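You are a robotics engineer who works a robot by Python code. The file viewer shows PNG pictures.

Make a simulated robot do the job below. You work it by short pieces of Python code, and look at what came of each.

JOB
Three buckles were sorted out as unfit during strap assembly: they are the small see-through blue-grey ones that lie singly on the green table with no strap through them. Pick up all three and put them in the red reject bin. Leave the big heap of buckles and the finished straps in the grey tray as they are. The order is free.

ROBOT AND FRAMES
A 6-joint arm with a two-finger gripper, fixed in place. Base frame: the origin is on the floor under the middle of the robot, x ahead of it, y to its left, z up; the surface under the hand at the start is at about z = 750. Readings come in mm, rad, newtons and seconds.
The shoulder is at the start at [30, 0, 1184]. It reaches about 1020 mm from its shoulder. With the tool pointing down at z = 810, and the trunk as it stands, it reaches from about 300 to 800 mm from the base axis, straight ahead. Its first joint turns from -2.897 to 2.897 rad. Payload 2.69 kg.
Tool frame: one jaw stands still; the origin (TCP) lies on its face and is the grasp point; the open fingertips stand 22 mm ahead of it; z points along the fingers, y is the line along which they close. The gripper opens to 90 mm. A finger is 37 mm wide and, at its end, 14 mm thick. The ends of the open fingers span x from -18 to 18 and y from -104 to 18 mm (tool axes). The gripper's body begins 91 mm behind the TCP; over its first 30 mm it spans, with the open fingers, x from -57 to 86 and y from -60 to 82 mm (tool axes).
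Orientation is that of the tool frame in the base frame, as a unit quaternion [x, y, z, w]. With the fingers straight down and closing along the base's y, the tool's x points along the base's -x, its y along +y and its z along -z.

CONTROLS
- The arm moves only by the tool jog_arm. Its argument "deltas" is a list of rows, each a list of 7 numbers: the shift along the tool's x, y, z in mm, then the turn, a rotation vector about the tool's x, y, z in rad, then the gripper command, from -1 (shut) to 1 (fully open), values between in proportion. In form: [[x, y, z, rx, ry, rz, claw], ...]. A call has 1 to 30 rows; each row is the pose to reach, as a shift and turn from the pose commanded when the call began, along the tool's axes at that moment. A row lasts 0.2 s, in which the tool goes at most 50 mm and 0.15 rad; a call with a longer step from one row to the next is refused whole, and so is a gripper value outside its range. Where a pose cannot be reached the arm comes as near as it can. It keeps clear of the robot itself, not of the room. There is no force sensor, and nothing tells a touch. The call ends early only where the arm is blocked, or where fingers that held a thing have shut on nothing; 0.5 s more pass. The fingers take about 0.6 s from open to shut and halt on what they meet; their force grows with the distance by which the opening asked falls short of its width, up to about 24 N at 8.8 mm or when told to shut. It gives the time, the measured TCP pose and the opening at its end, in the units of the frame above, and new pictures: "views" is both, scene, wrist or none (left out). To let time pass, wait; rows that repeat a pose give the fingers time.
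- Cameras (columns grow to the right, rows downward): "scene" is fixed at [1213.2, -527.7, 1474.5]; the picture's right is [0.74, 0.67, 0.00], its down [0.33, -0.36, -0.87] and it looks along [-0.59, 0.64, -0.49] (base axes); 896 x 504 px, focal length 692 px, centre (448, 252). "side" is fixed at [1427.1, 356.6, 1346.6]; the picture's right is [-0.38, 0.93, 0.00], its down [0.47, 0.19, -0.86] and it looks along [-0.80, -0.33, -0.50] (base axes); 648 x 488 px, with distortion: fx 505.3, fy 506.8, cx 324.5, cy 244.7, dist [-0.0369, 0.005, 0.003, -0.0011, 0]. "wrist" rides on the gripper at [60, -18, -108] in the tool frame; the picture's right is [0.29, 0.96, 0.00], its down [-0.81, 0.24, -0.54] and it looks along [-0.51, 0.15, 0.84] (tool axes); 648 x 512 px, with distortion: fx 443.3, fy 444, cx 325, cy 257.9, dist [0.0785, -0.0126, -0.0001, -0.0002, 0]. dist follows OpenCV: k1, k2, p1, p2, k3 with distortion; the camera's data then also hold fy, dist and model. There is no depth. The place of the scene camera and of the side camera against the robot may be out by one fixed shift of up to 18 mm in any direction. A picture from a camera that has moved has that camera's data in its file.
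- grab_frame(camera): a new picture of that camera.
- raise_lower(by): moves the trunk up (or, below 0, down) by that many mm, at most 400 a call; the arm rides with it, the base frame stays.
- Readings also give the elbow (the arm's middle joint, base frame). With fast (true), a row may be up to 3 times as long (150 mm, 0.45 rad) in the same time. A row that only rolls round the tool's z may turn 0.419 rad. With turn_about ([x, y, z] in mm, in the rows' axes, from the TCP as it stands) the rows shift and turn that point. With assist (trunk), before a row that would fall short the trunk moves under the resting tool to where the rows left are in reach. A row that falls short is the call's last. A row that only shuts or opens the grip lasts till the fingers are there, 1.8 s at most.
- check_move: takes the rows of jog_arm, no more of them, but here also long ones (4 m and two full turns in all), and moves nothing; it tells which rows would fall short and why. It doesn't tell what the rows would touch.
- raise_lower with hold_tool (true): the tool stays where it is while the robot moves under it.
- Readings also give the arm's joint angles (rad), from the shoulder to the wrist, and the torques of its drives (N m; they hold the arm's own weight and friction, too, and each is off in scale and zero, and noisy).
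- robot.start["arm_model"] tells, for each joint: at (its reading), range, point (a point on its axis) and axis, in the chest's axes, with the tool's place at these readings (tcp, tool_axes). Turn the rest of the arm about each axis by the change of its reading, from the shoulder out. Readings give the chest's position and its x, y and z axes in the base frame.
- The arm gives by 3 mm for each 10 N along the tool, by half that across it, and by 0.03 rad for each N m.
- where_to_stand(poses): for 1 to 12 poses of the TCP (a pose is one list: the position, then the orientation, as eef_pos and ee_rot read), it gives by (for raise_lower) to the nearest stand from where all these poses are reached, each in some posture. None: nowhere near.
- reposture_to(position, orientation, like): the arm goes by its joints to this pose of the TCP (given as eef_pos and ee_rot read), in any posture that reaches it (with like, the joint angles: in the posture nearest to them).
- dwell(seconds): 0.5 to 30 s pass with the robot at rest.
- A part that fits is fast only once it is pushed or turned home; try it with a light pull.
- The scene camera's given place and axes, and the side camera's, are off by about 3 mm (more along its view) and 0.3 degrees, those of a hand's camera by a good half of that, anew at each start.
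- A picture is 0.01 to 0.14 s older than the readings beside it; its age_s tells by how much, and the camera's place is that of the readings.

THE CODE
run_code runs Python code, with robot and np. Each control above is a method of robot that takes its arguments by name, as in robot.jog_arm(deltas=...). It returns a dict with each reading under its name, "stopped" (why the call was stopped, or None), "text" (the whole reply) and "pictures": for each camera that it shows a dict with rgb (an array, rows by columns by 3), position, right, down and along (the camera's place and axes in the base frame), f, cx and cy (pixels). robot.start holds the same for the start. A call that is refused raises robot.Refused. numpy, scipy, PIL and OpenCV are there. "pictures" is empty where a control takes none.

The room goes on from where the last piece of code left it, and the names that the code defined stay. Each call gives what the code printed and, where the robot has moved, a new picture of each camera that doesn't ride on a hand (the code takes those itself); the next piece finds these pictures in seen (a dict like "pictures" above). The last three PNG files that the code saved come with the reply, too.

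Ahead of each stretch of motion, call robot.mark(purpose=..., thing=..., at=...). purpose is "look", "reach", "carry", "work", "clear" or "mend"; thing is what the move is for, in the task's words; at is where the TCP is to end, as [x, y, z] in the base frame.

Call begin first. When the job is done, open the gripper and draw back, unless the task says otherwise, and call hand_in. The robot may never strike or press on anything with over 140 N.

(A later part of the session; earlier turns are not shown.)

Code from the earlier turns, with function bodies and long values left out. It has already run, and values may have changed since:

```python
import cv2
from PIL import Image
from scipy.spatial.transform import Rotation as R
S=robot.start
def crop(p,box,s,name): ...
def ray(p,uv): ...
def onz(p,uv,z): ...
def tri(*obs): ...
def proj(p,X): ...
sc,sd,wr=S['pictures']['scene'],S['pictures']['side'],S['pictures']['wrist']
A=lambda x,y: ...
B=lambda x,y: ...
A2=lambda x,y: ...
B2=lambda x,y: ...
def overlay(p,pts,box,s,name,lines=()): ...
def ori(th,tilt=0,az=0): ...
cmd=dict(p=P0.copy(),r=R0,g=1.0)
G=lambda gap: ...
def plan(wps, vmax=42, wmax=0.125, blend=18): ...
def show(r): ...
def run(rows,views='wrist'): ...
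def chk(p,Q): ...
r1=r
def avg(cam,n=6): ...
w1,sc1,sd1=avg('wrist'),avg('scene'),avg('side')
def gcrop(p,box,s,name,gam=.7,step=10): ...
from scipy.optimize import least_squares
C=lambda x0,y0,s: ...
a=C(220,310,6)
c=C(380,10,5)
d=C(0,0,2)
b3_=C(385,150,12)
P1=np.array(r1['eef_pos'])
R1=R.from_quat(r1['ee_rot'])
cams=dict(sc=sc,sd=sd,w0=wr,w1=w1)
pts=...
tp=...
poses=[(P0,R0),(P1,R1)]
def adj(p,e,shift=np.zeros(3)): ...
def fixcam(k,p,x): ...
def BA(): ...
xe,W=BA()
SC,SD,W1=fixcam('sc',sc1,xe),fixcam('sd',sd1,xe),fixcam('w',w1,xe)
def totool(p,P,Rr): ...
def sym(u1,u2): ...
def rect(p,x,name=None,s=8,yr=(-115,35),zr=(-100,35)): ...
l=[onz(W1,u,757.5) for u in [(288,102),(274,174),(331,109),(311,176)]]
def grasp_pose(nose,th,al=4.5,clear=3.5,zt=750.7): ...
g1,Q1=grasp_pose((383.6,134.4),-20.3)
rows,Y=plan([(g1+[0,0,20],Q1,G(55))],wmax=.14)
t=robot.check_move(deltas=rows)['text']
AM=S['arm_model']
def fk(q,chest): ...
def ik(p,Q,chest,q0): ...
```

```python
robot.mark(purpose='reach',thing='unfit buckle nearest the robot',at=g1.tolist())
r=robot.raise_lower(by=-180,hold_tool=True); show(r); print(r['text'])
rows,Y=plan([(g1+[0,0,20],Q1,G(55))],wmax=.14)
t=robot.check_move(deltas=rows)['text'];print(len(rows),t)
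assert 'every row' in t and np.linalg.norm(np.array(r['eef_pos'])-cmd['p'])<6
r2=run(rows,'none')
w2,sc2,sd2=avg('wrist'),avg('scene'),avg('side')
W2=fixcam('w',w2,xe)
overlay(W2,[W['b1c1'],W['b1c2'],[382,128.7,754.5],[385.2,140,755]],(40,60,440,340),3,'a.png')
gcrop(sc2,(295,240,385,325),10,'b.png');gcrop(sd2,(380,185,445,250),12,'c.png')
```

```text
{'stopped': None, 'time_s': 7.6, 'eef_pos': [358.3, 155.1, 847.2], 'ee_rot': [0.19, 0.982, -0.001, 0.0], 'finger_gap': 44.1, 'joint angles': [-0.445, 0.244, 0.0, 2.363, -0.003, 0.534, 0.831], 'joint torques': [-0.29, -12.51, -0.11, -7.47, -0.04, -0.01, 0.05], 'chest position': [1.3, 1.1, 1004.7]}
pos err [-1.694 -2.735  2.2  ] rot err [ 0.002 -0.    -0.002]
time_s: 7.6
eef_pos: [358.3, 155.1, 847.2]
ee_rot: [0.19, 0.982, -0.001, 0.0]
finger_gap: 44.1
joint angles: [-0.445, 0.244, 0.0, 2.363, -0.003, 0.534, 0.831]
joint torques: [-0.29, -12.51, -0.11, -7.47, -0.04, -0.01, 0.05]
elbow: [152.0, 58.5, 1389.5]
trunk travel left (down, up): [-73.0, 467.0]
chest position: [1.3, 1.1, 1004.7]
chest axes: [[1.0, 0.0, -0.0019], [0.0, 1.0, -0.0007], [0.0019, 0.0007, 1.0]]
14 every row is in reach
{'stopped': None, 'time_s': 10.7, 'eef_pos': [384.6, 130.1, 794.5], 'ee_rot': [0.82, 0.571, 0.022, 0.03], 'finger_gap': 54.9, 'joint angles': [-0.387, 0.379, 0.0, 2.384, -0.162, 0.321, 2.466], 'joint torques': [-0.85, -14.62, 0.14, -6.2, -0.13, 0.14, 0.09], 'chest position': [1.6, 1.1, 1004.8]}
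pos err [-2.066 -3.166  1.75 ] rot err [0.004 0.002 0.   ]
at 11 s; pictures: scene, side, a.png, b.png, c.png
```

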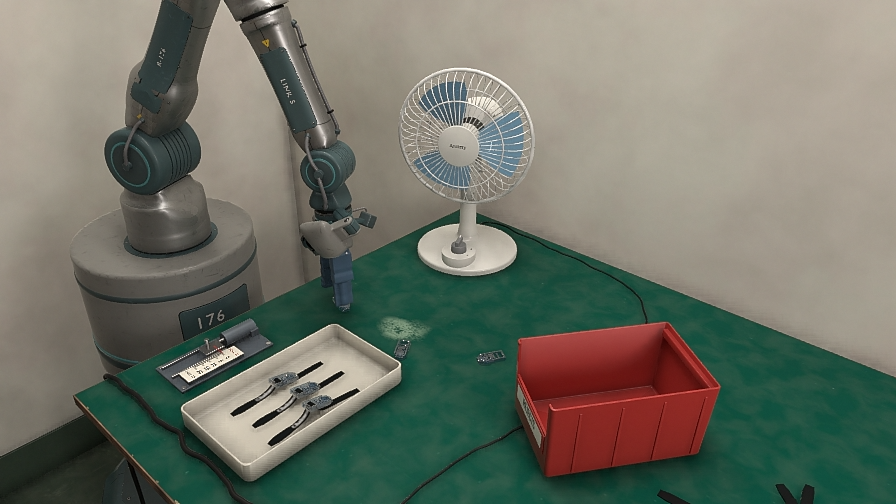

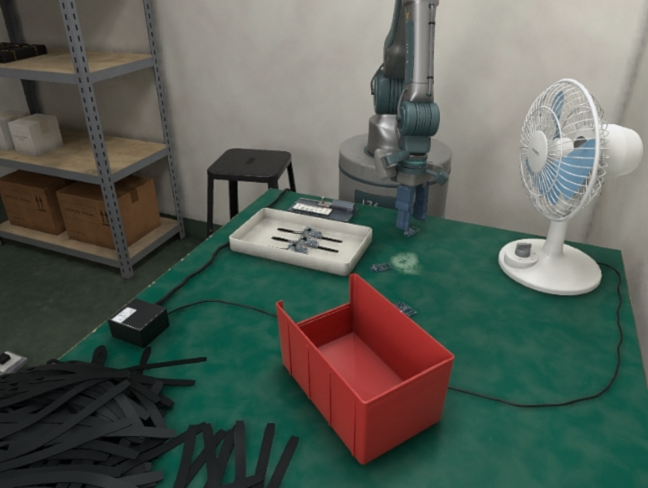

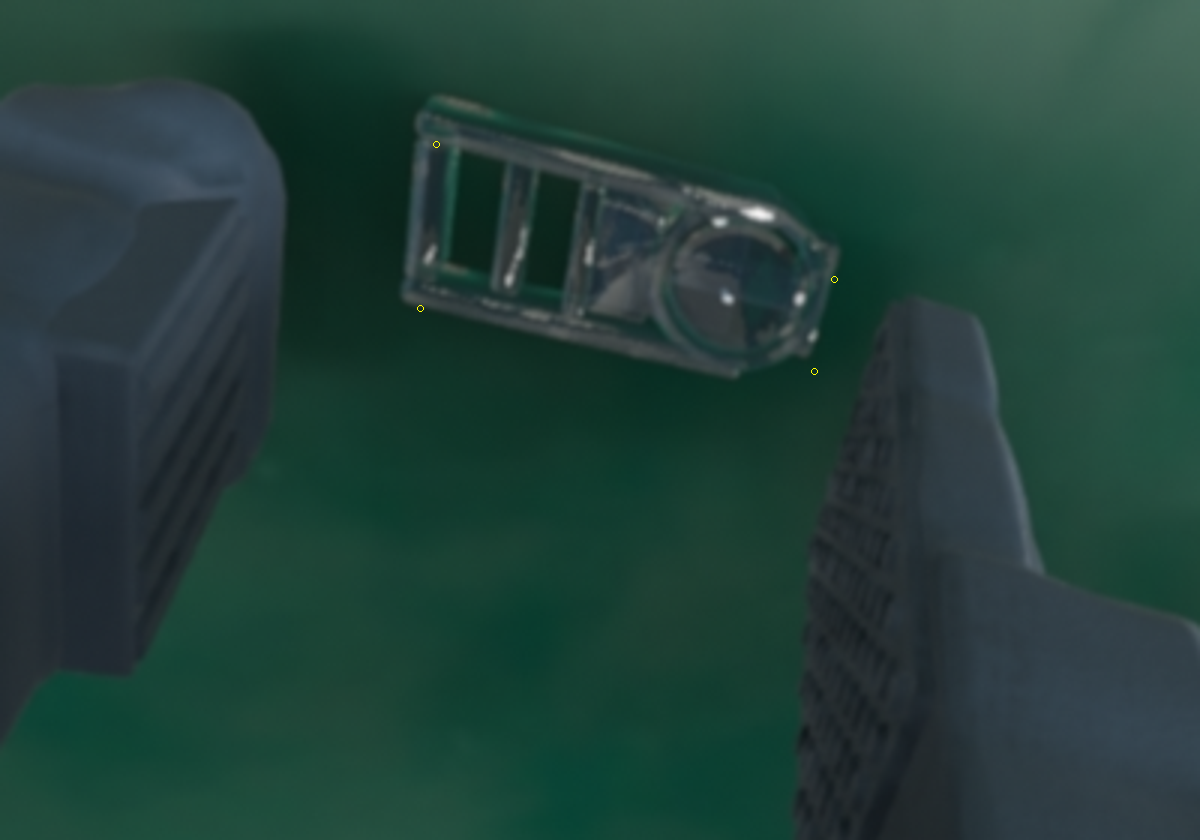

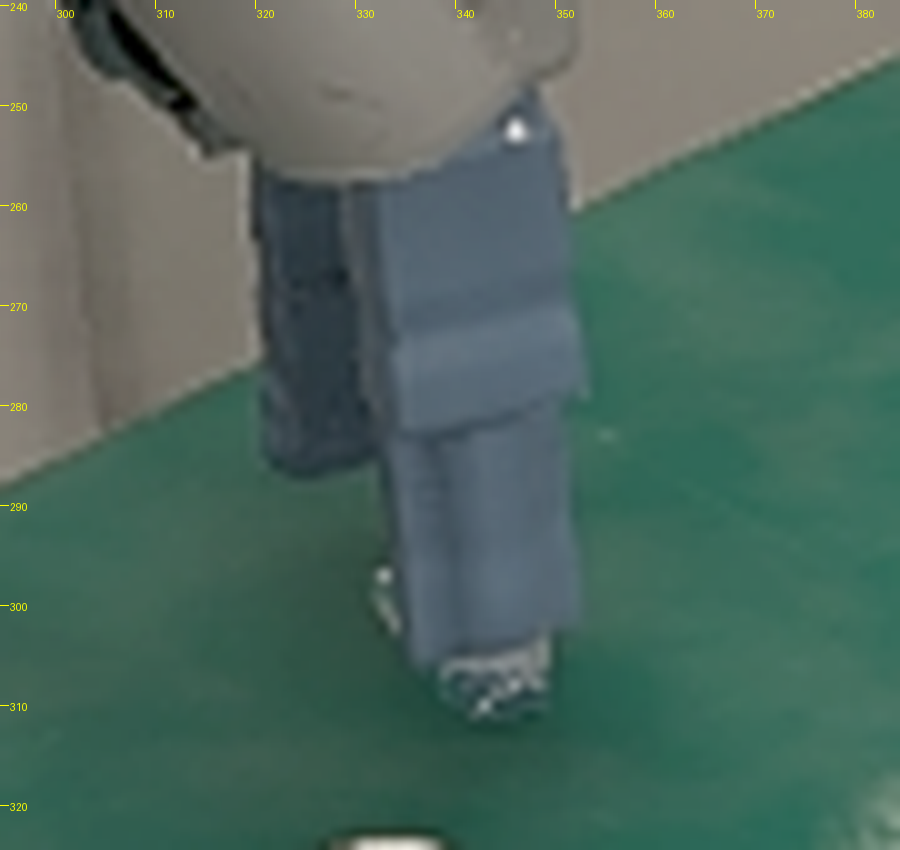

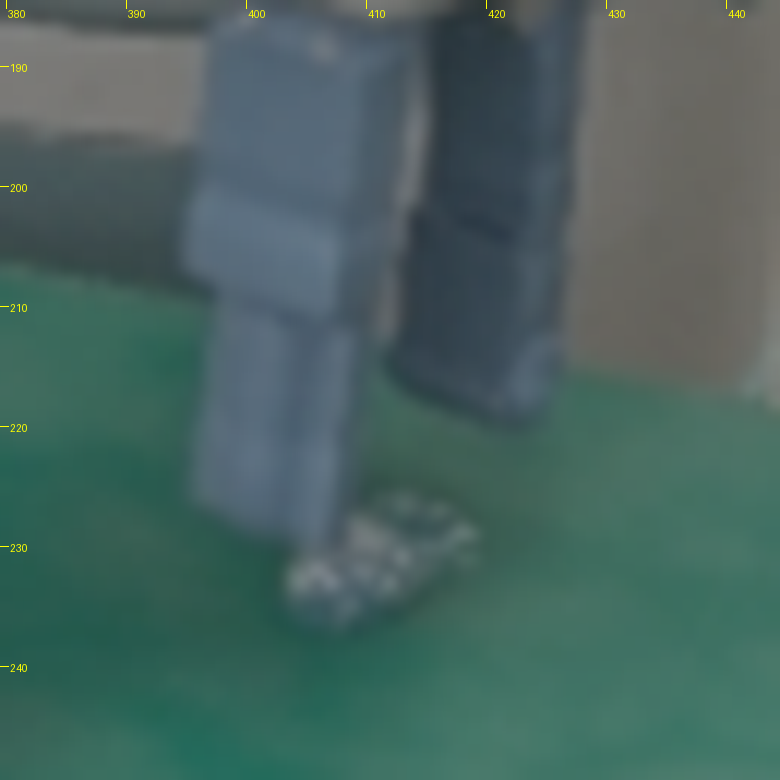

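```python
P2=np.array(r2['eef_pos']);R2=R.from_quat(r2['ee_rot']);poses.append((P2,R2))
cams['w2']=w2; e2=C(40,60,3)
pts['b1c1'].update(w1=(287.5,98.5),w2=e2(405,297));pts['b1c2'].update(w1=(332,108.5),w2=e2(421,123))
pts['b1c2low']=dict(w1=(331,103.5),w2=e2(432,98),sd=b3_(408,978))
pts['b1n1']=dict(sc=(342.9,309.8),w1=(275,190.5),w2=e2(808,353));pts['b1n2']=dict(sc=(348.3,307.8),w1=(302,196),w2=e2(838,250))
tp['ftipback']=[('sc',2,C(295,240,10)(498,651)),('sd',2,C(380,185,12)(258,530))]
xe,W=BA()
SC,SD,W1,W2=fixcam('sc',sc2,xe),fixcam('sd',sd2,xe),fixcam('w',w1,xe),fixcam('w',w2,xe)
for n in ('b1c1','b1c2','b1c2low','b1n1','b1n2'): print(n,R2.inv().apply(W[n]-P2))
WT=totool(W2,P2,R2);print(WT['position'],totool(w2,P2,R2)['position'],totool(w1,P1,R1)['position'])
print([onz(WT,u,22) for u in [(337,160),(342,159),(364,166)]])
gcrop(w2,(160,80,340,200),7,'a.png',.6)
def ortho(p,z,xr,yr,s=4):
    xs=np.arange(xr[0],xr[1],1/s);ys=np.arange(yr[0],yr[1],1/s);YY,XX=np.meshgrid(ys,xs)
    X=np.stack([XX.ravel(),YY.ravel(),np.full(XX.size,z)],1)-p['position']
    cz=X@p['along'];u=X@p['right']/cz;v=X@p['down']/cz;k=p.get('dist',np.zeros(5));r2_=u*u+v*v;f=1+k[0]*r2_+k[1]*r2_**2
    return cv2.remap(p['rgb'],(u*f*p['f']+p['cx']).reshape(XX.shape).astype('f4'),(v*f*p.get('fy',p['f'])+p['cy']).reshape(XX.shape).astype('f4'),cv2.INTER_CUBIC)
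Image.fromarray(np.hstack([ortho(p,750,(290,450),(40,230)) for p in (W1,W2)])).save('b.png')
```

```text
cost 19.30846189897152 68 [13.88   1.294 -5.054  0.666 -0.198 -1.067 -0.     0.008 -0.003 -0.214
  0.231  1.936  0.003  0.002  0.     1.354  0.741  0.744 -0.002  0.001
  0.001]
s1 [474.517   7.05  755.297] [0.711 0.683 1.079]
s2 [518.238  14.519 754.764] [0.763 0.692 1.096]
s3 [568.512   2.735 754.655] [0.85  0.76  1.147]
t1 [ 473.612 -162.051  755.084] [0.934 0.787 1.33 ]
t2 [ 517.637 -154.388  754.858] [0.938 0.8   1.321]
t3 [ 564.53  -159.902  754.997] [0.995 0.901 1.58 ]
speck [495.73  159.372 750.505] [1.643 1.143 1.646]
b1c1 [339.718 142.458 758.478] [0.507 0.496 1.565]
b1c2 [345.791 160.398 758.17 ] [0.484 0.464 1.603]
binFN [770.606 138.368 878.478] [1.466 1.467 1.757]
binBN [905.407 324.607 875.741] [1.528 1.633 1.93 ]
binBF [1022.628  239.322  872.543] [1.49  1.677 1.992]
binFF [887.841  52.115 875.449] [1.769 1.646 2.054]
binBFlow [1016.612  239.813  750.058] [1.627 1.808 2.582]
b1c2low [345.541 160.666 749.94 ] [0.5   0.49  1.888]
b1n1 [382.96  130.074 754.257] [0.545 0.639 1.735]
b1n2 [387.192 142.386 754.416] [0.548 0.587 1.774]
hinge [-10.337 -47.751 -81.982] [1.687 0.861 1.076]
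ftip [-13.075   4.557  22.072] [1.381 0.776 0.663]
pin [  -6.431   90.15  -174.895] [1.884 1.06  1.147]
ftipback [-0.21   7.345 22.56 ] [1.067 2.373 1.737]
b1c1 [ -4.041 -48.931  32.467]
b1c2 [ 14.891 -49.481  32.77 ]
b1c2low [ 15.04  -50.419  40.953]
b1n1 [-0.666 -4.516 40.016]
b1n2 [12.35  -4.807 39.86 ]
[  59.735  -17.119 -109.558] [  60.327  -18.711 -109.785] [  60.629  -19.003 -110.286]
[array([14.613,  0.744, 22.   ]), array([15.353,  2.12 , 22.   ]), array([15.162,  9.348, 22.   ])]
at 11 s; pictures: a.png, b.png
```

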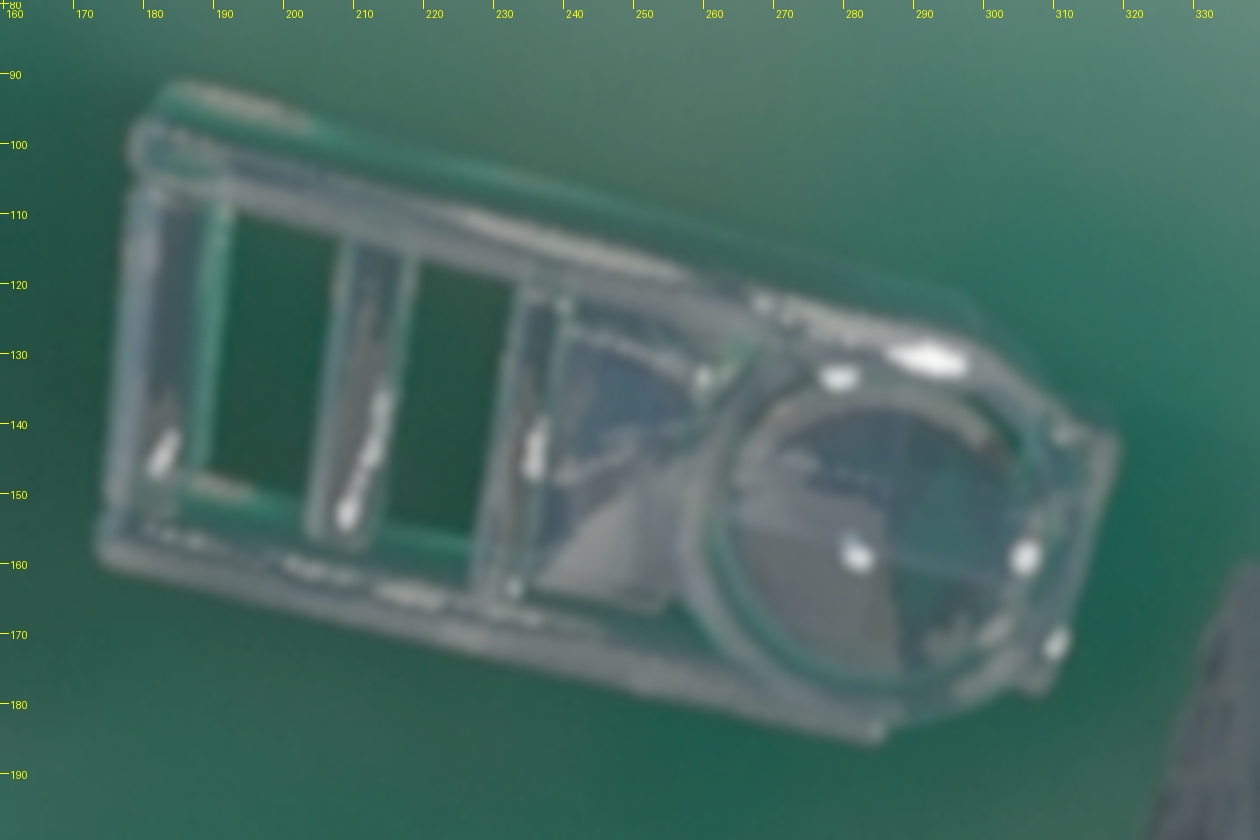

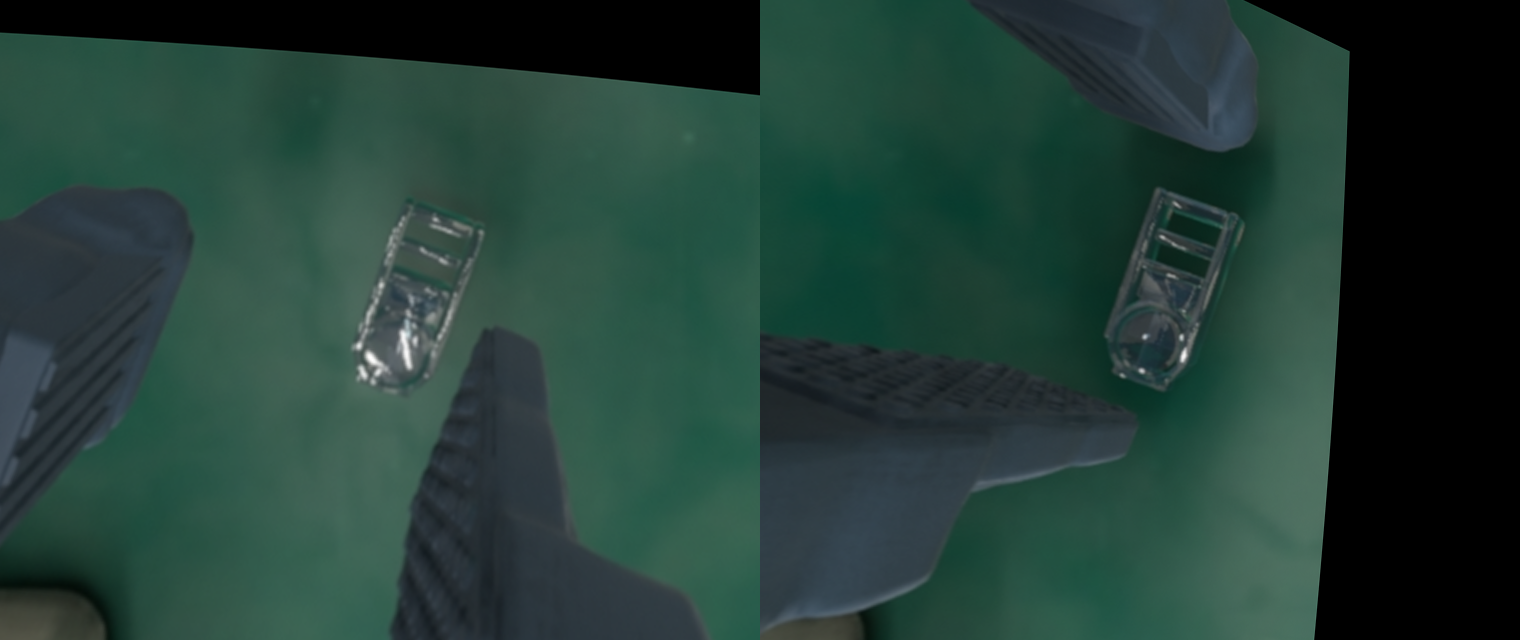

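```python
def grasp_pose(nose,th,al=4.5,clear=3.0,zt=750.6):
    Q=ori(th,al,th); d=np.array([np.cos(np.radians(th)),np.sin(np.radians(th)),0])
    t=np.array([nose[0],nose[1],zt])+clear*d
    return t-Q.apply([0,0,22]),Q
def sync(r): cmd['p']=np.array(r['eef_pos'],float)
sync(r2)
g1,Q1=grasp_pose((385.1,136.2),-19.8)
rows,Y=plan([(g1+[0,0,10],Q1,G(55)),(g1,Q1,G(55))],vmax=12,blend=3)
rows+= [rows[-1][:6]+[G(45)],rows[-1][:6]+[G(35)]]
robot.mark(purpose='reach',thing='unfit buckle nearest the robot',at=g1.tolist())
r3=run(rows,'none')
w3=avg('wrist');gcrop(w3,(60,80,420,320),3,'a.png',.6,20)
gcrop(avg('side'),(380,185,445,250),12,'c.png')
```

```text
{'stopped': None, 'time_s': 12.5, 'eef_pos': [385.1, 136.9, 771.6], 'ee_rot': [0.818, 0.574, 0.021, 0.032], 'finger_gap': 44.8, 'joint angles': [-0.401, 0.445, 0.0, 2.374, -0.197, 0.274, 2.506], 'joint torques': [-0.19, -15.48, 0.07, -5.73, -0.08, 0.07, 0.11], 'chest position': [1.7, 1.2, 1004.8]}
pos err [-1.199  1.132 -0.932] rot err [ 0.002 -0.002  0.001]
at 13 s; pictures: scene, side, a.png, c.png
```

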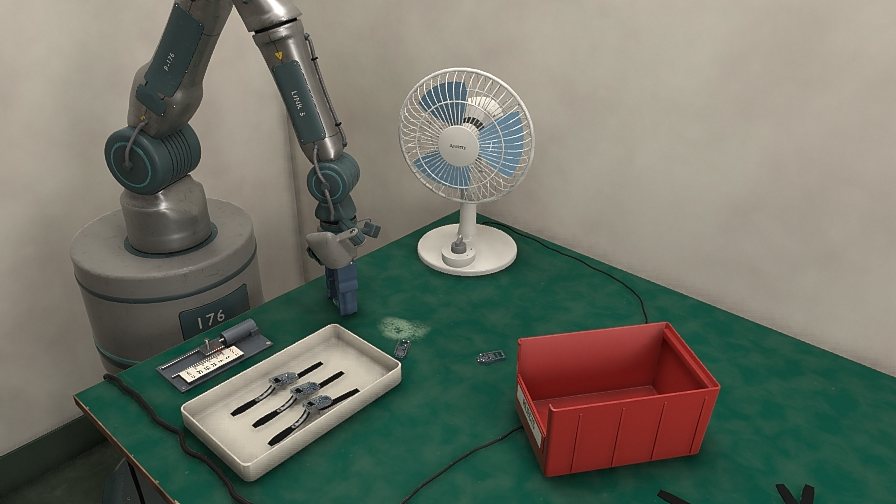

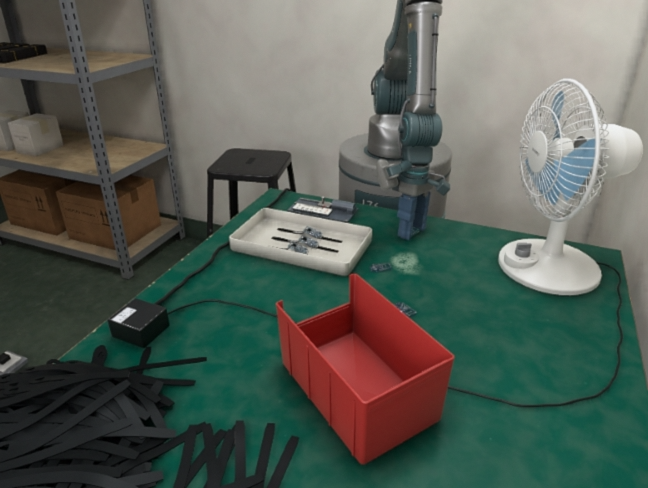

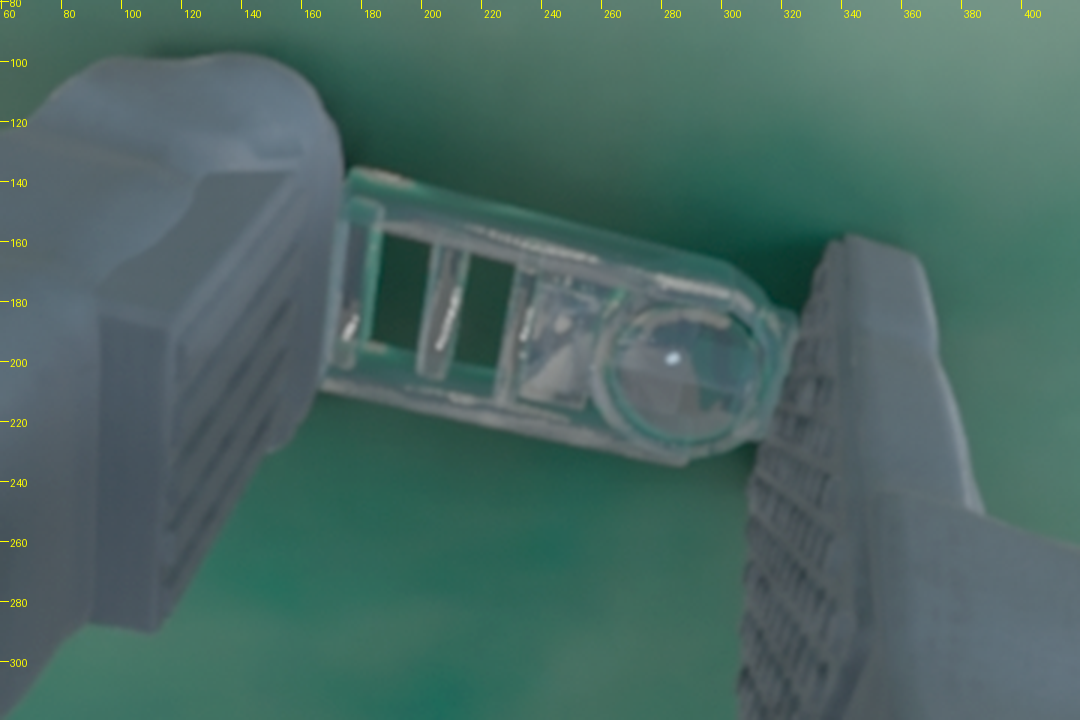

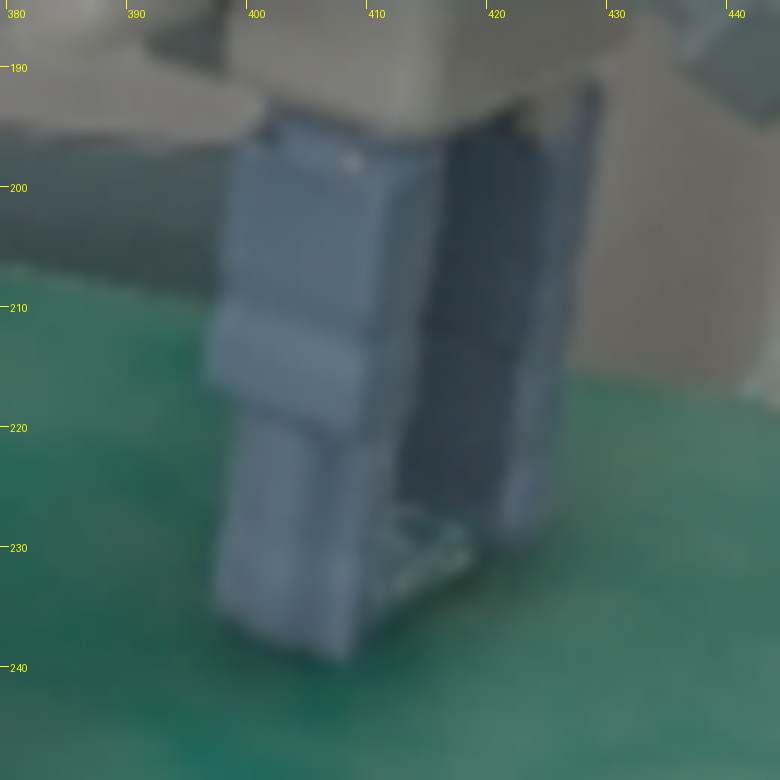

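```python
from scipy.optimize import minimize
FN,BN,BF,FF=[W[k][:2] for k in ('binFN','binBN','binBF','binFF')]
ua=(BN-FN)/np.linalg.norm(BN-FN); ub=np.array([ua[1],-ua[0]]); print(np.degrees(np.arctan2(ua[1],ua[0])))
def wall(a,b,top,st=4):
    n=int(np.linalg.norm(b-a)/st)+2
    return np.array([[*(a+(b-a)*t),z] for t in np.linspace(0,1,n) for z in np.arange(top,750,-8)])
BIN=np.vstack([wall(FN,BN,878),wall(BN,BF,878),wall(BF,FF,878),wall(FN,FF,826),wall(FN,FN+16*ub,878),wall(FF,FF-16*ub,878)])
BOX=np.array([[-18,18,0,14,-30,22],[-18,18,0,23,-91,-30],[-18,18,-82,-45,-98,18],[-57,86,-62,82,-121,-91],[-65,105,-65,112,-200,-121],[-12,12,-46,0,10,22]],float)
def clr(p,Q,obs):
    X=Q.inv().apply(obs-p)
    return min(np.linalg.norm(np.maximum(0,np.maximum(b[0::2]-X,X-b[1::2])),axis=1).min() for b in BOX)
ch=np.array(r3['chest position']); sh=ch+[27,0,-3]
best=[]
rng=np.random.default_rng(0)
for i in range(2500):
    a_,b_,th,ti,az=rng.uniform(55,130),rng.uniform(45,90),rng.uniform(35,60),rng.uniform(10,30),rng.uniform(0,55)
    Q=ori(th,ti,az);xy=FN+a_*ua+b_*ub
    if np.linalg.norm(np.r_[xy,820]+Q.apply([0,0,-238])-sh)>766: continue
    if a_<80: continue
    for z in range(800,850,3):
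        if clr(np.r_[xy,z],Q,BIN)>7: best.append((z+Q.apply([0,-22,20])[2],a_,b_,th,ti,az,*xy,z));break
best.sort();print(np.array(best[:8]))
```

```text
54.10277642426666
[[807.946  99.017  52.105  59.905  24.444  18.676 870.871 188.028 833.   ]
 [811.695 114.678  45.119  58.83   28.61    8.653 874.395 204.811 836.   ]
 [811.882 105.572  58.534  58.289  26.795   7.471 879.922 189.569 836.   ]
 [812.414 104.496  58.905  58.502  28.095   3.502 879.592 188.479 836.   ]
 [813.03  111.688  62.993  46.049  29.471   8.298 887.121 191.909 839.   ]
 [813.926  93.609  49.761  51.234  29.022  43.871 865.802 185.022 842.   ]
 [814.072  95.094  55.705  53.73   29.419  40.22  871.487 182.74  842.   ]
 [814.25   96.512  64.105  46.478  29.205  29.97  879.123 178.964 842.   ]]
at 13 s; pictures: none, as the robot has not moved
```

```python
BOX=np.array([[-18,18,0,14,-30,22],[-18,18,0,23,-91,-30],[-18,18,-80,-45,-40,18],[-16,16,-74,-38,-98,-40],
 [-25,25,-62,20,-150,-90],[-57,0,-20,20,-150,-91],[25,88,-46,10,-160,-91],[-45,45,40,84,-190,-105],[-45,45,40,112,-190,-121],[-12,12,-46,0,10,22]],float)
def boxlines(P,Q):
    out=[]
    for b in BOX[4:9]:
        for z in b[4:6]: out.append(P+Q.apply([[b[0],b[2],z],[b[1],b[2],z],[b[1],b[3],z],[b[0],b[3],z],[b[0],b[2],z]]))
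    return out
P3=np.array(r3['eef_pos']);R3=R.from_quat(r3['ee_rot'])
overlay(fixcam('sc',avg('scene'),xe),[],(285,190,405,325),7,'a.png',boxlines(P3,R3))
overlay(fixcam('sd',avg('side'),xe),[],(370,140,470,250),8,'b.png',boxlines(P3,R3))
BINs=BIN[BIN[:,2]>800]
for th in (-60,-40,-20,0,20,40,55,70):
    best=[]
    for i in range(900):
        a_,b_,ti,az=rng.uniform(50,120),rng.uniform(45,115),rng.uniform(10,30),rng.uniform(-10,55)
        Q=ori(th,ti,az);xy=FN+a_*ua+b_*ub
        dd=np.linalg.norm(np.r_[xy,820]+Q.apply([0,0,-238])-sh)
        if not 755<dd<768: continue
        if clr(np.r_[xy,845],Q,BINs)<8: continue
        lo,hi=790,845
        for k in range(6):
            z=(lo+hi)/2
            if clr(np.r_[xy,z],Q,BINs)>8: hi=z
            else: lo=z
        best.append((hi+Q.apply([0,-22,20])[2],a_,b_,th,ti,az,*xy,hi))
    best.sort();print(np.array(best[:2]).round(0))
```

```text
[[794.  52. 100. -60.  26.  24. 882. 122. 813.]
 [796.  51. 102. -60.  27.  21. 883. 120. 816.]]
[[802.  59. 108. -40.  27.   8. 893. 123. 827.]]
[[813.  68. 106. -20.  30.   9. 897. 132. 840.]
 [814.  61. 105. -20.  28.  25. 892. 126. 839.]]
[]
[[815.  88.  85.  20.  28.   6. 891. 160. 842.]]
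[[811. 107.  65.  40.  28.   7. 886. 187. 837.]
 [814.  91.  70.  40.  28.  -9. 881. 170. 838.]]
[[808.  93.  66.  55.  27.  -6. 879. 175. 830.]
 [808. 106.  63.  55.  27.  15. 884. 188. 834.]]
[[807. 100.  47.  70.  25.  12. 868. 192. 830.]
 [808.  92.  58.  70.  25.   6. 872. 179. 830.]]
at 13 s; pictures: a.png, b.png
```

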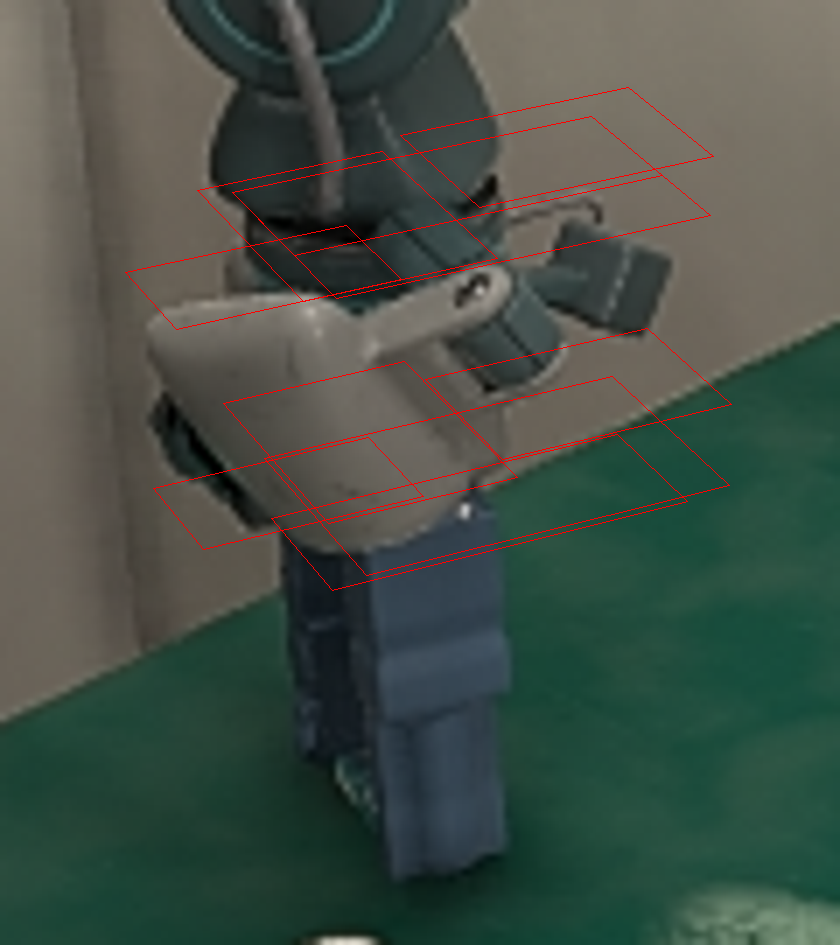

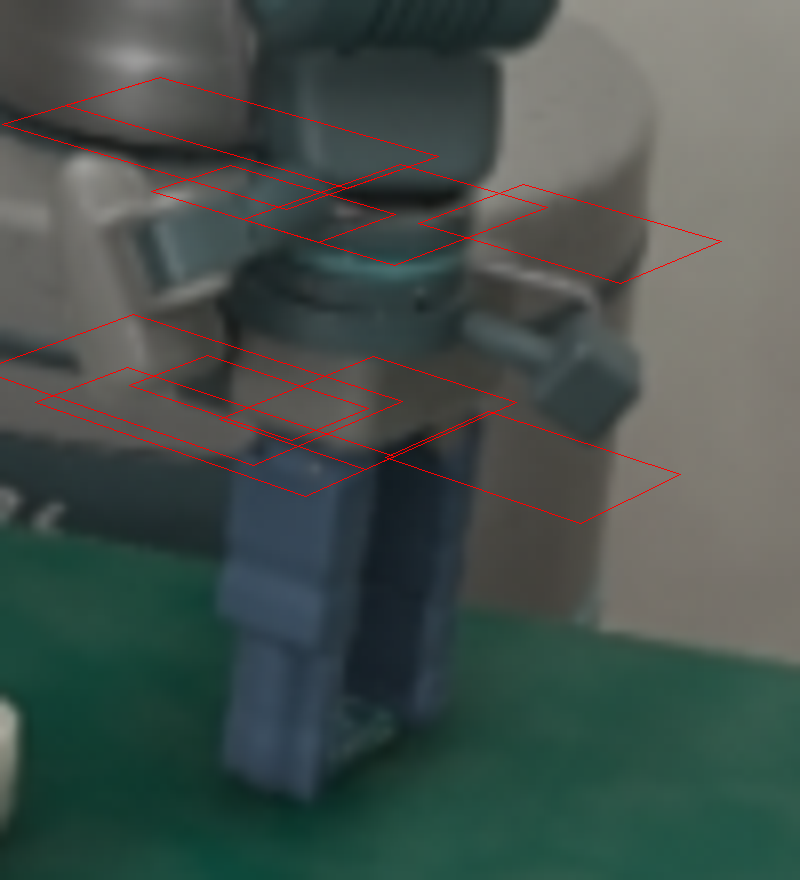

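```python
BOX[6]=[25,88,-40,2,-160,-98];BOX[7]=[-60,20,30,84,-190,-103];BOX[8]=[-85,45,25,115,-190,-121]
def relpose(a_,b_,z,th=60,ti=24,az=15): return np.r_[FN+a_*ua+b_*ub,z],ori(th,ti,az)
def pathclr(Y,obs):
    Y=np.vstack([np.r_[cmd['p'],0,0,0,0],Y]);Z=np.vstack([np.linspace(Y[i],Y[i+1],4)[1:] for i in range(len(Y)-1)])
    return np.array([clr(y[:3],cmd['r']*R.from_rotvec(y[3:6]),obs) for y in Z]).reshape(-1,3).min(1).round(0)
sync(r3)
rp,RQ=relpose(97,56,826,ti=25)
over=rp-RQ.apply([0,0,135])
rows,Y=plan([(cmd['p']+[0,0,75],cmd['r'],G(35)),([640,155,945],ori(30,16,10),G(35)),(over,RQ,G(35)),(rp,RQ,G(35))],blend=22)
print(rp,len(rows),pathclr(Y,BIN)); t=robot.check_move(deltas=rows)['text'];print(t)
print(ik(rp,RQ,ch,[-.2,1.3,0,.5,0,1,.8]))
assert 'every row' in t and pathclr(Y,BIN).min()>=8
robot.mark(purpose='carry',thing='first unfit buckle to the red reject bin',at=rp.tolist())
r4=run(rows,'none')
w4=avg('wrist');gcrop(w4,(0,0,648,512),2,'a.png',.8,50)
```

```text
[872.844 184.111 826.   ] 19 [273. 275. 278. 265. 250. 234. 216. 179. 144. 113.  81.  59.  42.  28.
   9.   9.  10.  10.   9.]
every row is in reach
(array([-0.207,  1.193,  0.   ,  0.679,  0.031,  0.835,  0.715]), 0.0)
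{'stopped': None, 'time_s': 17.4, 'eef_pos': [873.9, 183.7, 827.6], 'ee_rot': [0.253, 0.943, 0.106, 0.187], 'finger_gap': 44.8, 'joint angles': [-0.209, 1.185, 0.0, 0.688, 0.024, 0.833, 0.721], 'joint torques': [-0.5, -32.59, 0.01, -12.35, -0.06, -0.55, 0.11], 'chest position': [4.2, 0.8, 1004.2]}
pos err [ 1.056 -0.411  1.6  ] rot err [ 0.005 -0.    -0.   ]
at 17 s; pictures: scene, side, a.png
```

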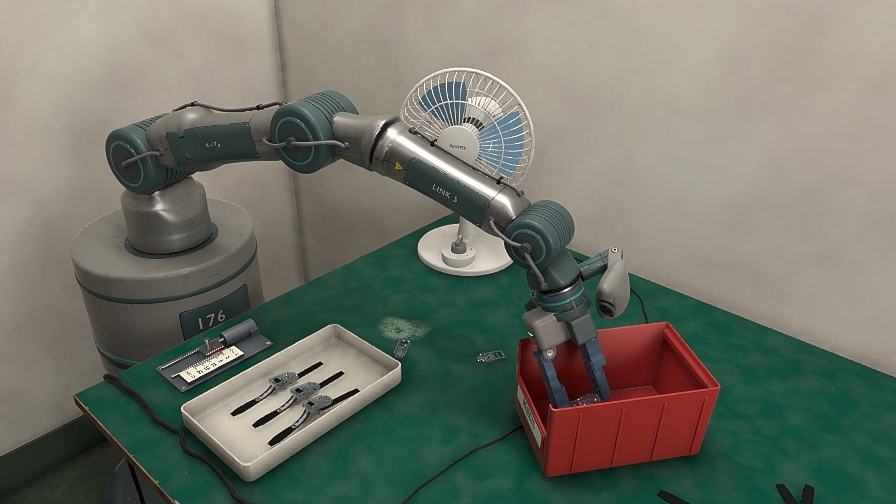

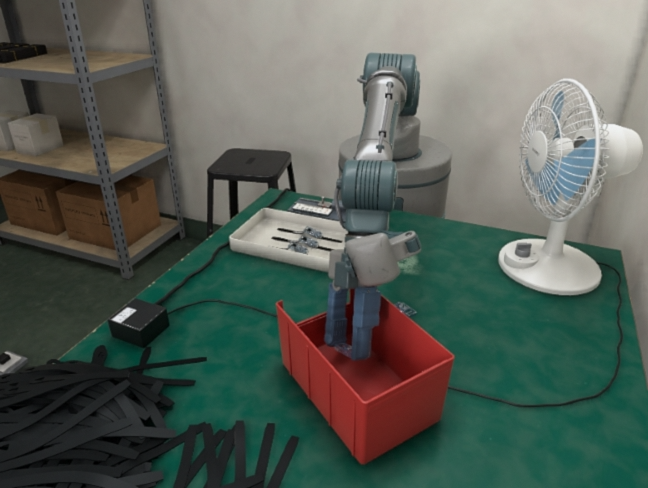

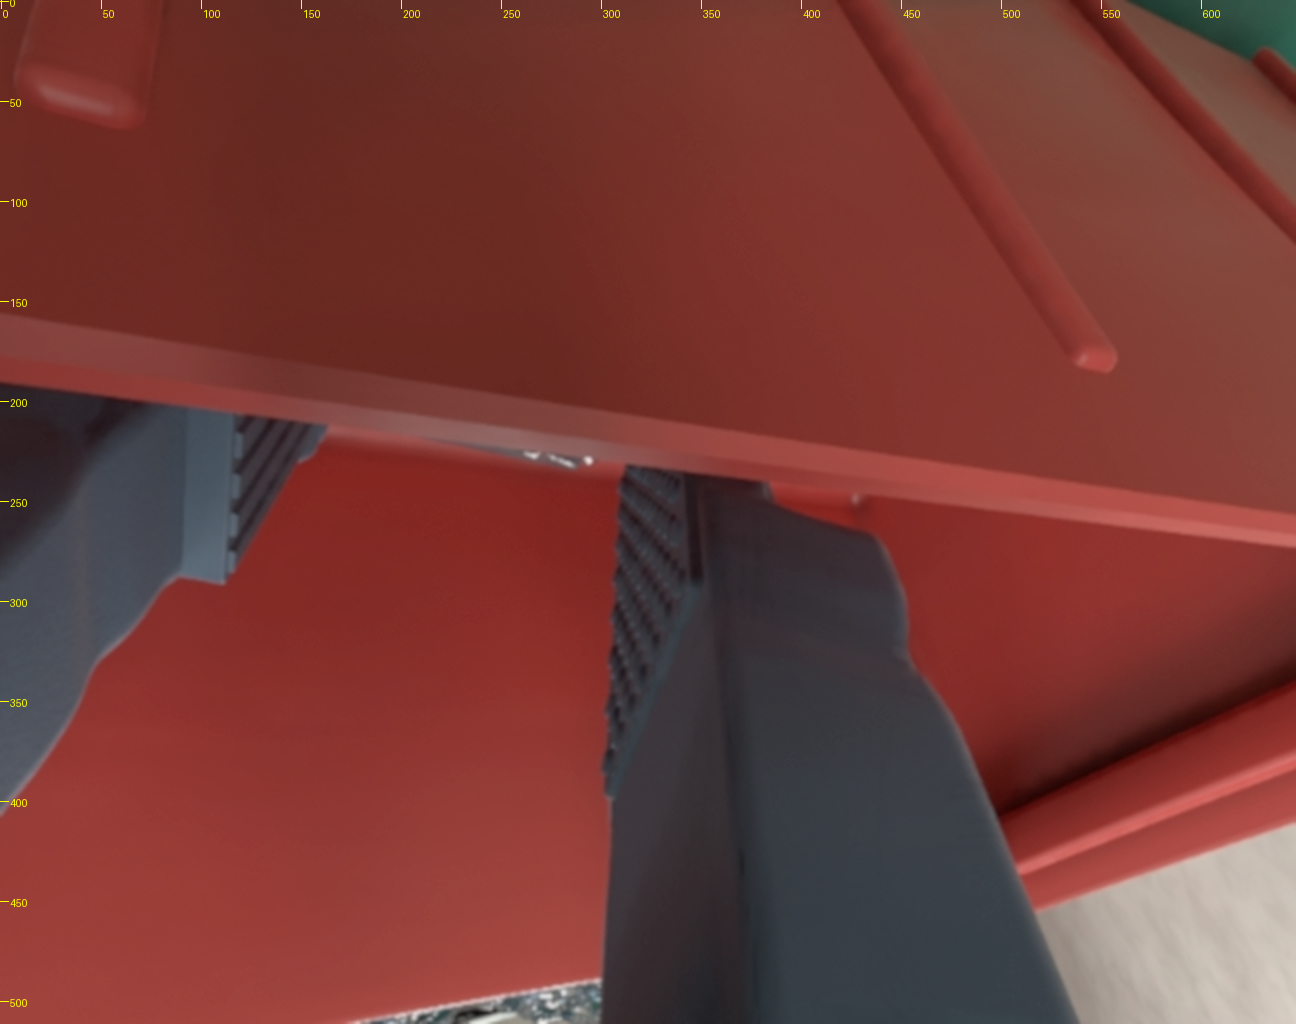

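```python
MOD=np.array([[-45,-9.7,758.2],[-45,9.7,758.2],[-6,9.9,758],[0,6.4,754.4],[0,-6.4,754.4],[-6,-9.9,758],[-45,-9.7,758.2]])
def bm(n,th): return R.from_euler('z',th,degrees=True).apply(MOD)+[n[0],n[1],0]
W0=fixcam('w',wr,xe); SC=fixcam('sc',sc1,xe); SD=fixcam('sd',sd1,xe)
def fitb(obs,x0):
    s=least_squares(lambda x:np.concatenate([proj(p,bm(x[:2],x[2])[i])[0]-u for p,i,u in obs]),x0); print(s.x,np.abs(s.fun).max()); return s.x
c6=C(548,130,6);a24=C(468,343,24)
B2_=fitb([(W0,3,c(1130,852)),(W0,4,c(1135,800)),(SC,0,a(1082,178)),(SC,1,a(1143,193)),(W1,4,(266,419))],[553,100,-59])
B3_=fitb([(SC,0,a24(800,172)),(SC,1,a24(908,340)),(SC,4,a24(198,350)),(W0,0,c6(541,884)),(W0,1,c6(452,936))],[655,185,-117])
ims=[]
for p,box,s in [(SC,(380,325,520,385),8),(SD,(360,255,430,325),8),(W0,(578,145,648,295),6)]:
    overlay(p,[],box,s,'t.png',[bm(B[:2],B[2]) for B in (B2_,B3_)]); ims.append(Image.open('t.png').copy())
im=Image.new('RGB',(1540,1040));im.paste(ims[0],(0,0));im.paste(ims[1],(0,480));im.paste(ims[2],(1120,0));im.save('t.png')
tc=[tri((SC,a(690,88)),(W1,d(325,656))),tri((SC,a(1080,325)),(W1,d(448,1012)),(W0,c(945,1000)))];print(tc)
```

```text
[556.507 101.467 -60.297] 1.6232202636290367
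[ 657.962  185.47  -120.185] 0.6036408648424185
[(array([439.631,  66.267, 783.343]), [np.float64(0.2), np.float64(0.2)]), (array([598.894,  64.969, 784.494]), [np.float64(0.3), np.float64(0.4), np.float64(0.5)])]
at 17 s; pictures: t.png
```

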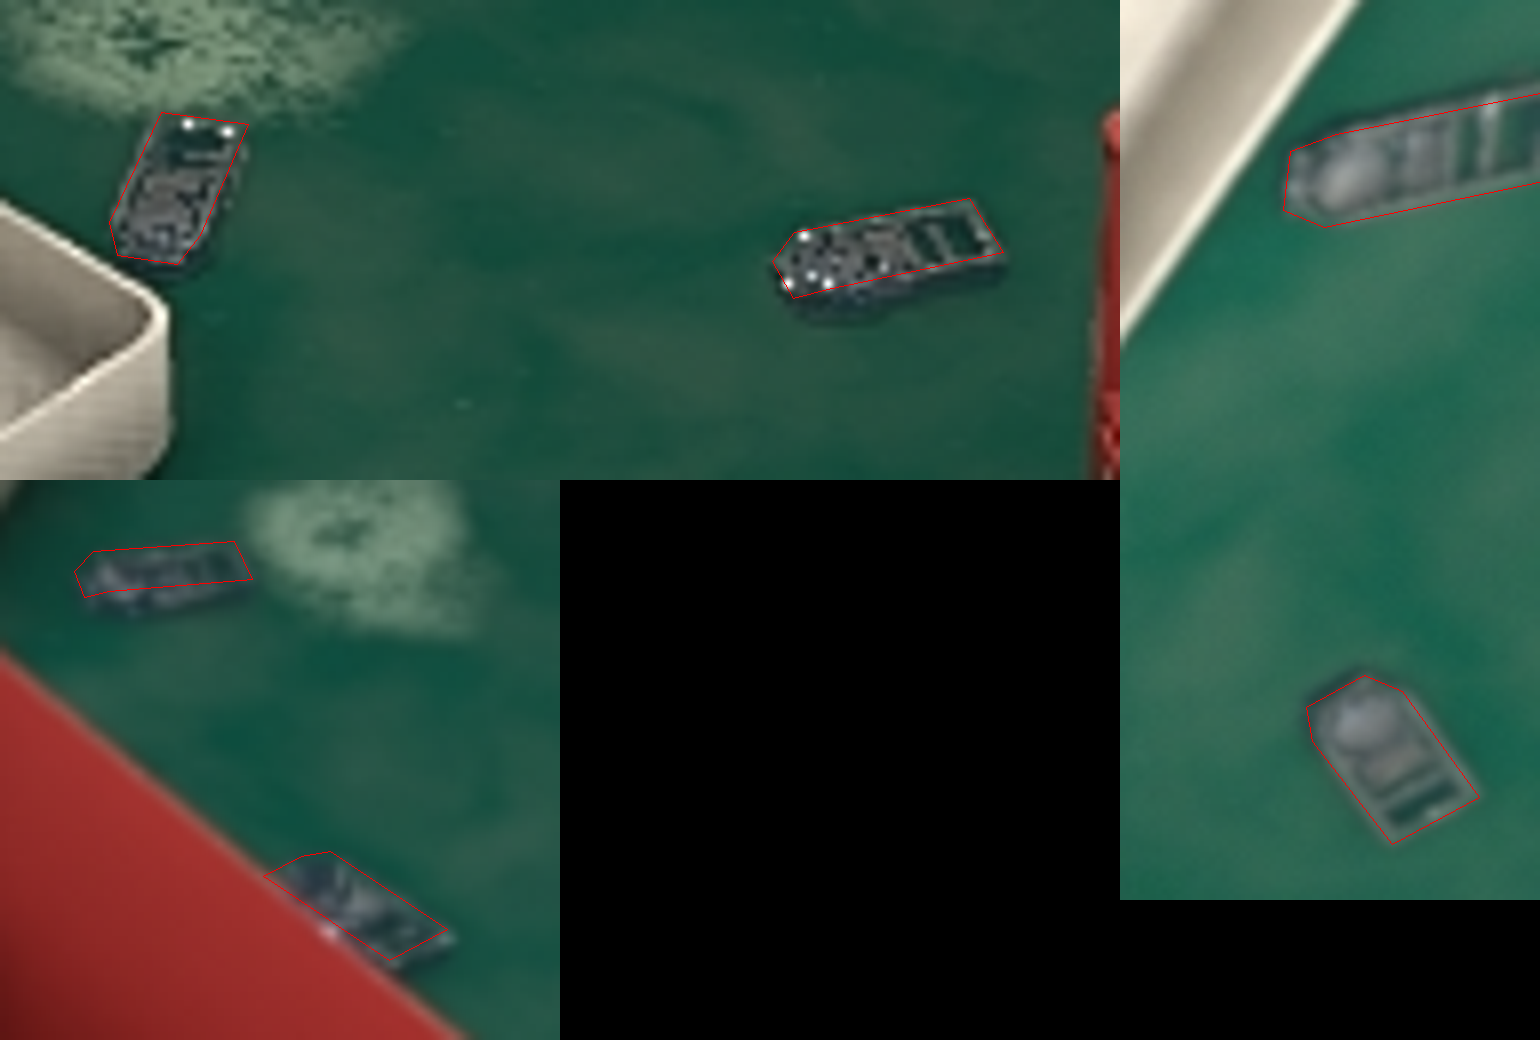

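```python
TRAY=np.vstack([wall(np.array([435,71.]),np.array([603,70.]),785),wall(np.array([603,70.]),np.array([603,-200.]),785)])
OBS=np.vstack([BIN,TRAY])
def release(thing,back=135):
    cmd['g']=G(55); tgt=cmd['p']-cmd['r'].apply([0,0,back])
    rows,Y=plan([(tgt,cmd['r'],G(55))]); print(pathclr(Y,OBS))
    robot.mark(purpose='clear',thing=thing,at=tgt.tolist())
    return run([[0,0,0,0,0,0,G(55)]]+rows,'none')
r5=release('first unfit buckle'); w5=avg('wrist',2); gcrop(w5,(0,0,648,512),1,'b.png',.8,50)
sync(r5)
g2,Q2=grasp_pose(B2_[:2],B2_[2])
rows,Y=plan([([700,135,935],ori(10,15,5),G(55)),(g2+[0,0,85],Q2,G(55)),(g2+[0,0,30],Q2,G(55))],wmax=.135)
t=robot.check_move(deltas=rows)['text'];print(len(rows),pathclr(Y,OBS),t,ik(g2,Q2,ch,[-.2,.6,0,2,0,.5,2.8]))
assert 'every row' in t and pathclr(Y,OBS).min()>=6
robot.mark(purpose='reach',thing='unfit buckle beside the grey tray',at=g2.tolist())
r6=run(rows,'none')
w6=avg('wrist');W6=fixcam('w',w6,xe)
overlay(W6,[],(40,40,440,320),3,'a.png',[bm(B2_[:2],B2_[2])]);gcrop(w6,(160,80,340,210),7,'c.png',.6)
```

```text
[ 9. 10. 10. 10. 12. 25.]
{'stopped': None, 'time_s': 19.5, 'eef_pos': [820.7, 170.2, 947.6], 'ee_rot': [0.253, 0.944, 0.105, 0.186], 'finger_gap': 54.9, 'joint angles': [-0.208, 0.862, 0.0, 1.005, 0.026, 0.84, 0.719], 'joint torques': [-0.01, -29.33, -0.11, -12.63, -0.07, -0.61, 0.11], 'chest position': [3.9, 0.7, 1004.1]}
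pos err [ 2.965  0.856 -0.752] rot err [ 0.007  0.001 -0.001]
20 [ 28.  29.  30.  34.  40.  45.  49.  58.  69.  80.  90. 100.  90.  80.
  71.  62.  50.  25.   8.   8.] every row is in reach (array([-0.219,  0.672,  0.   ,  1.863, -0.135,  0.588,  2.954]), 0.0)
{'stopped': None, 'time_s': 24.6, 'eef_pos': [553.6, 98.7, 801.4], 'ee_rot': [0.966, 0.256, 0.012, 0.04], 'finger_gap': 54.9, 'joint angles': [-0.223, 0.609, 0.0, 1.874, -0.133, 0.634, 2.953], 'joint torques': [-0.12, -21.47, -0.07, -8.48, -0.05, 0.19, 0.03], 'chest position': [3.9, 1.1, 1004.0]}
pos err [-3.539 -1.661 -1.132] rot err [-0.005  0.003  0.   ]
at 25 s; pictures: scene, side, b.png, a.png, c.png
```

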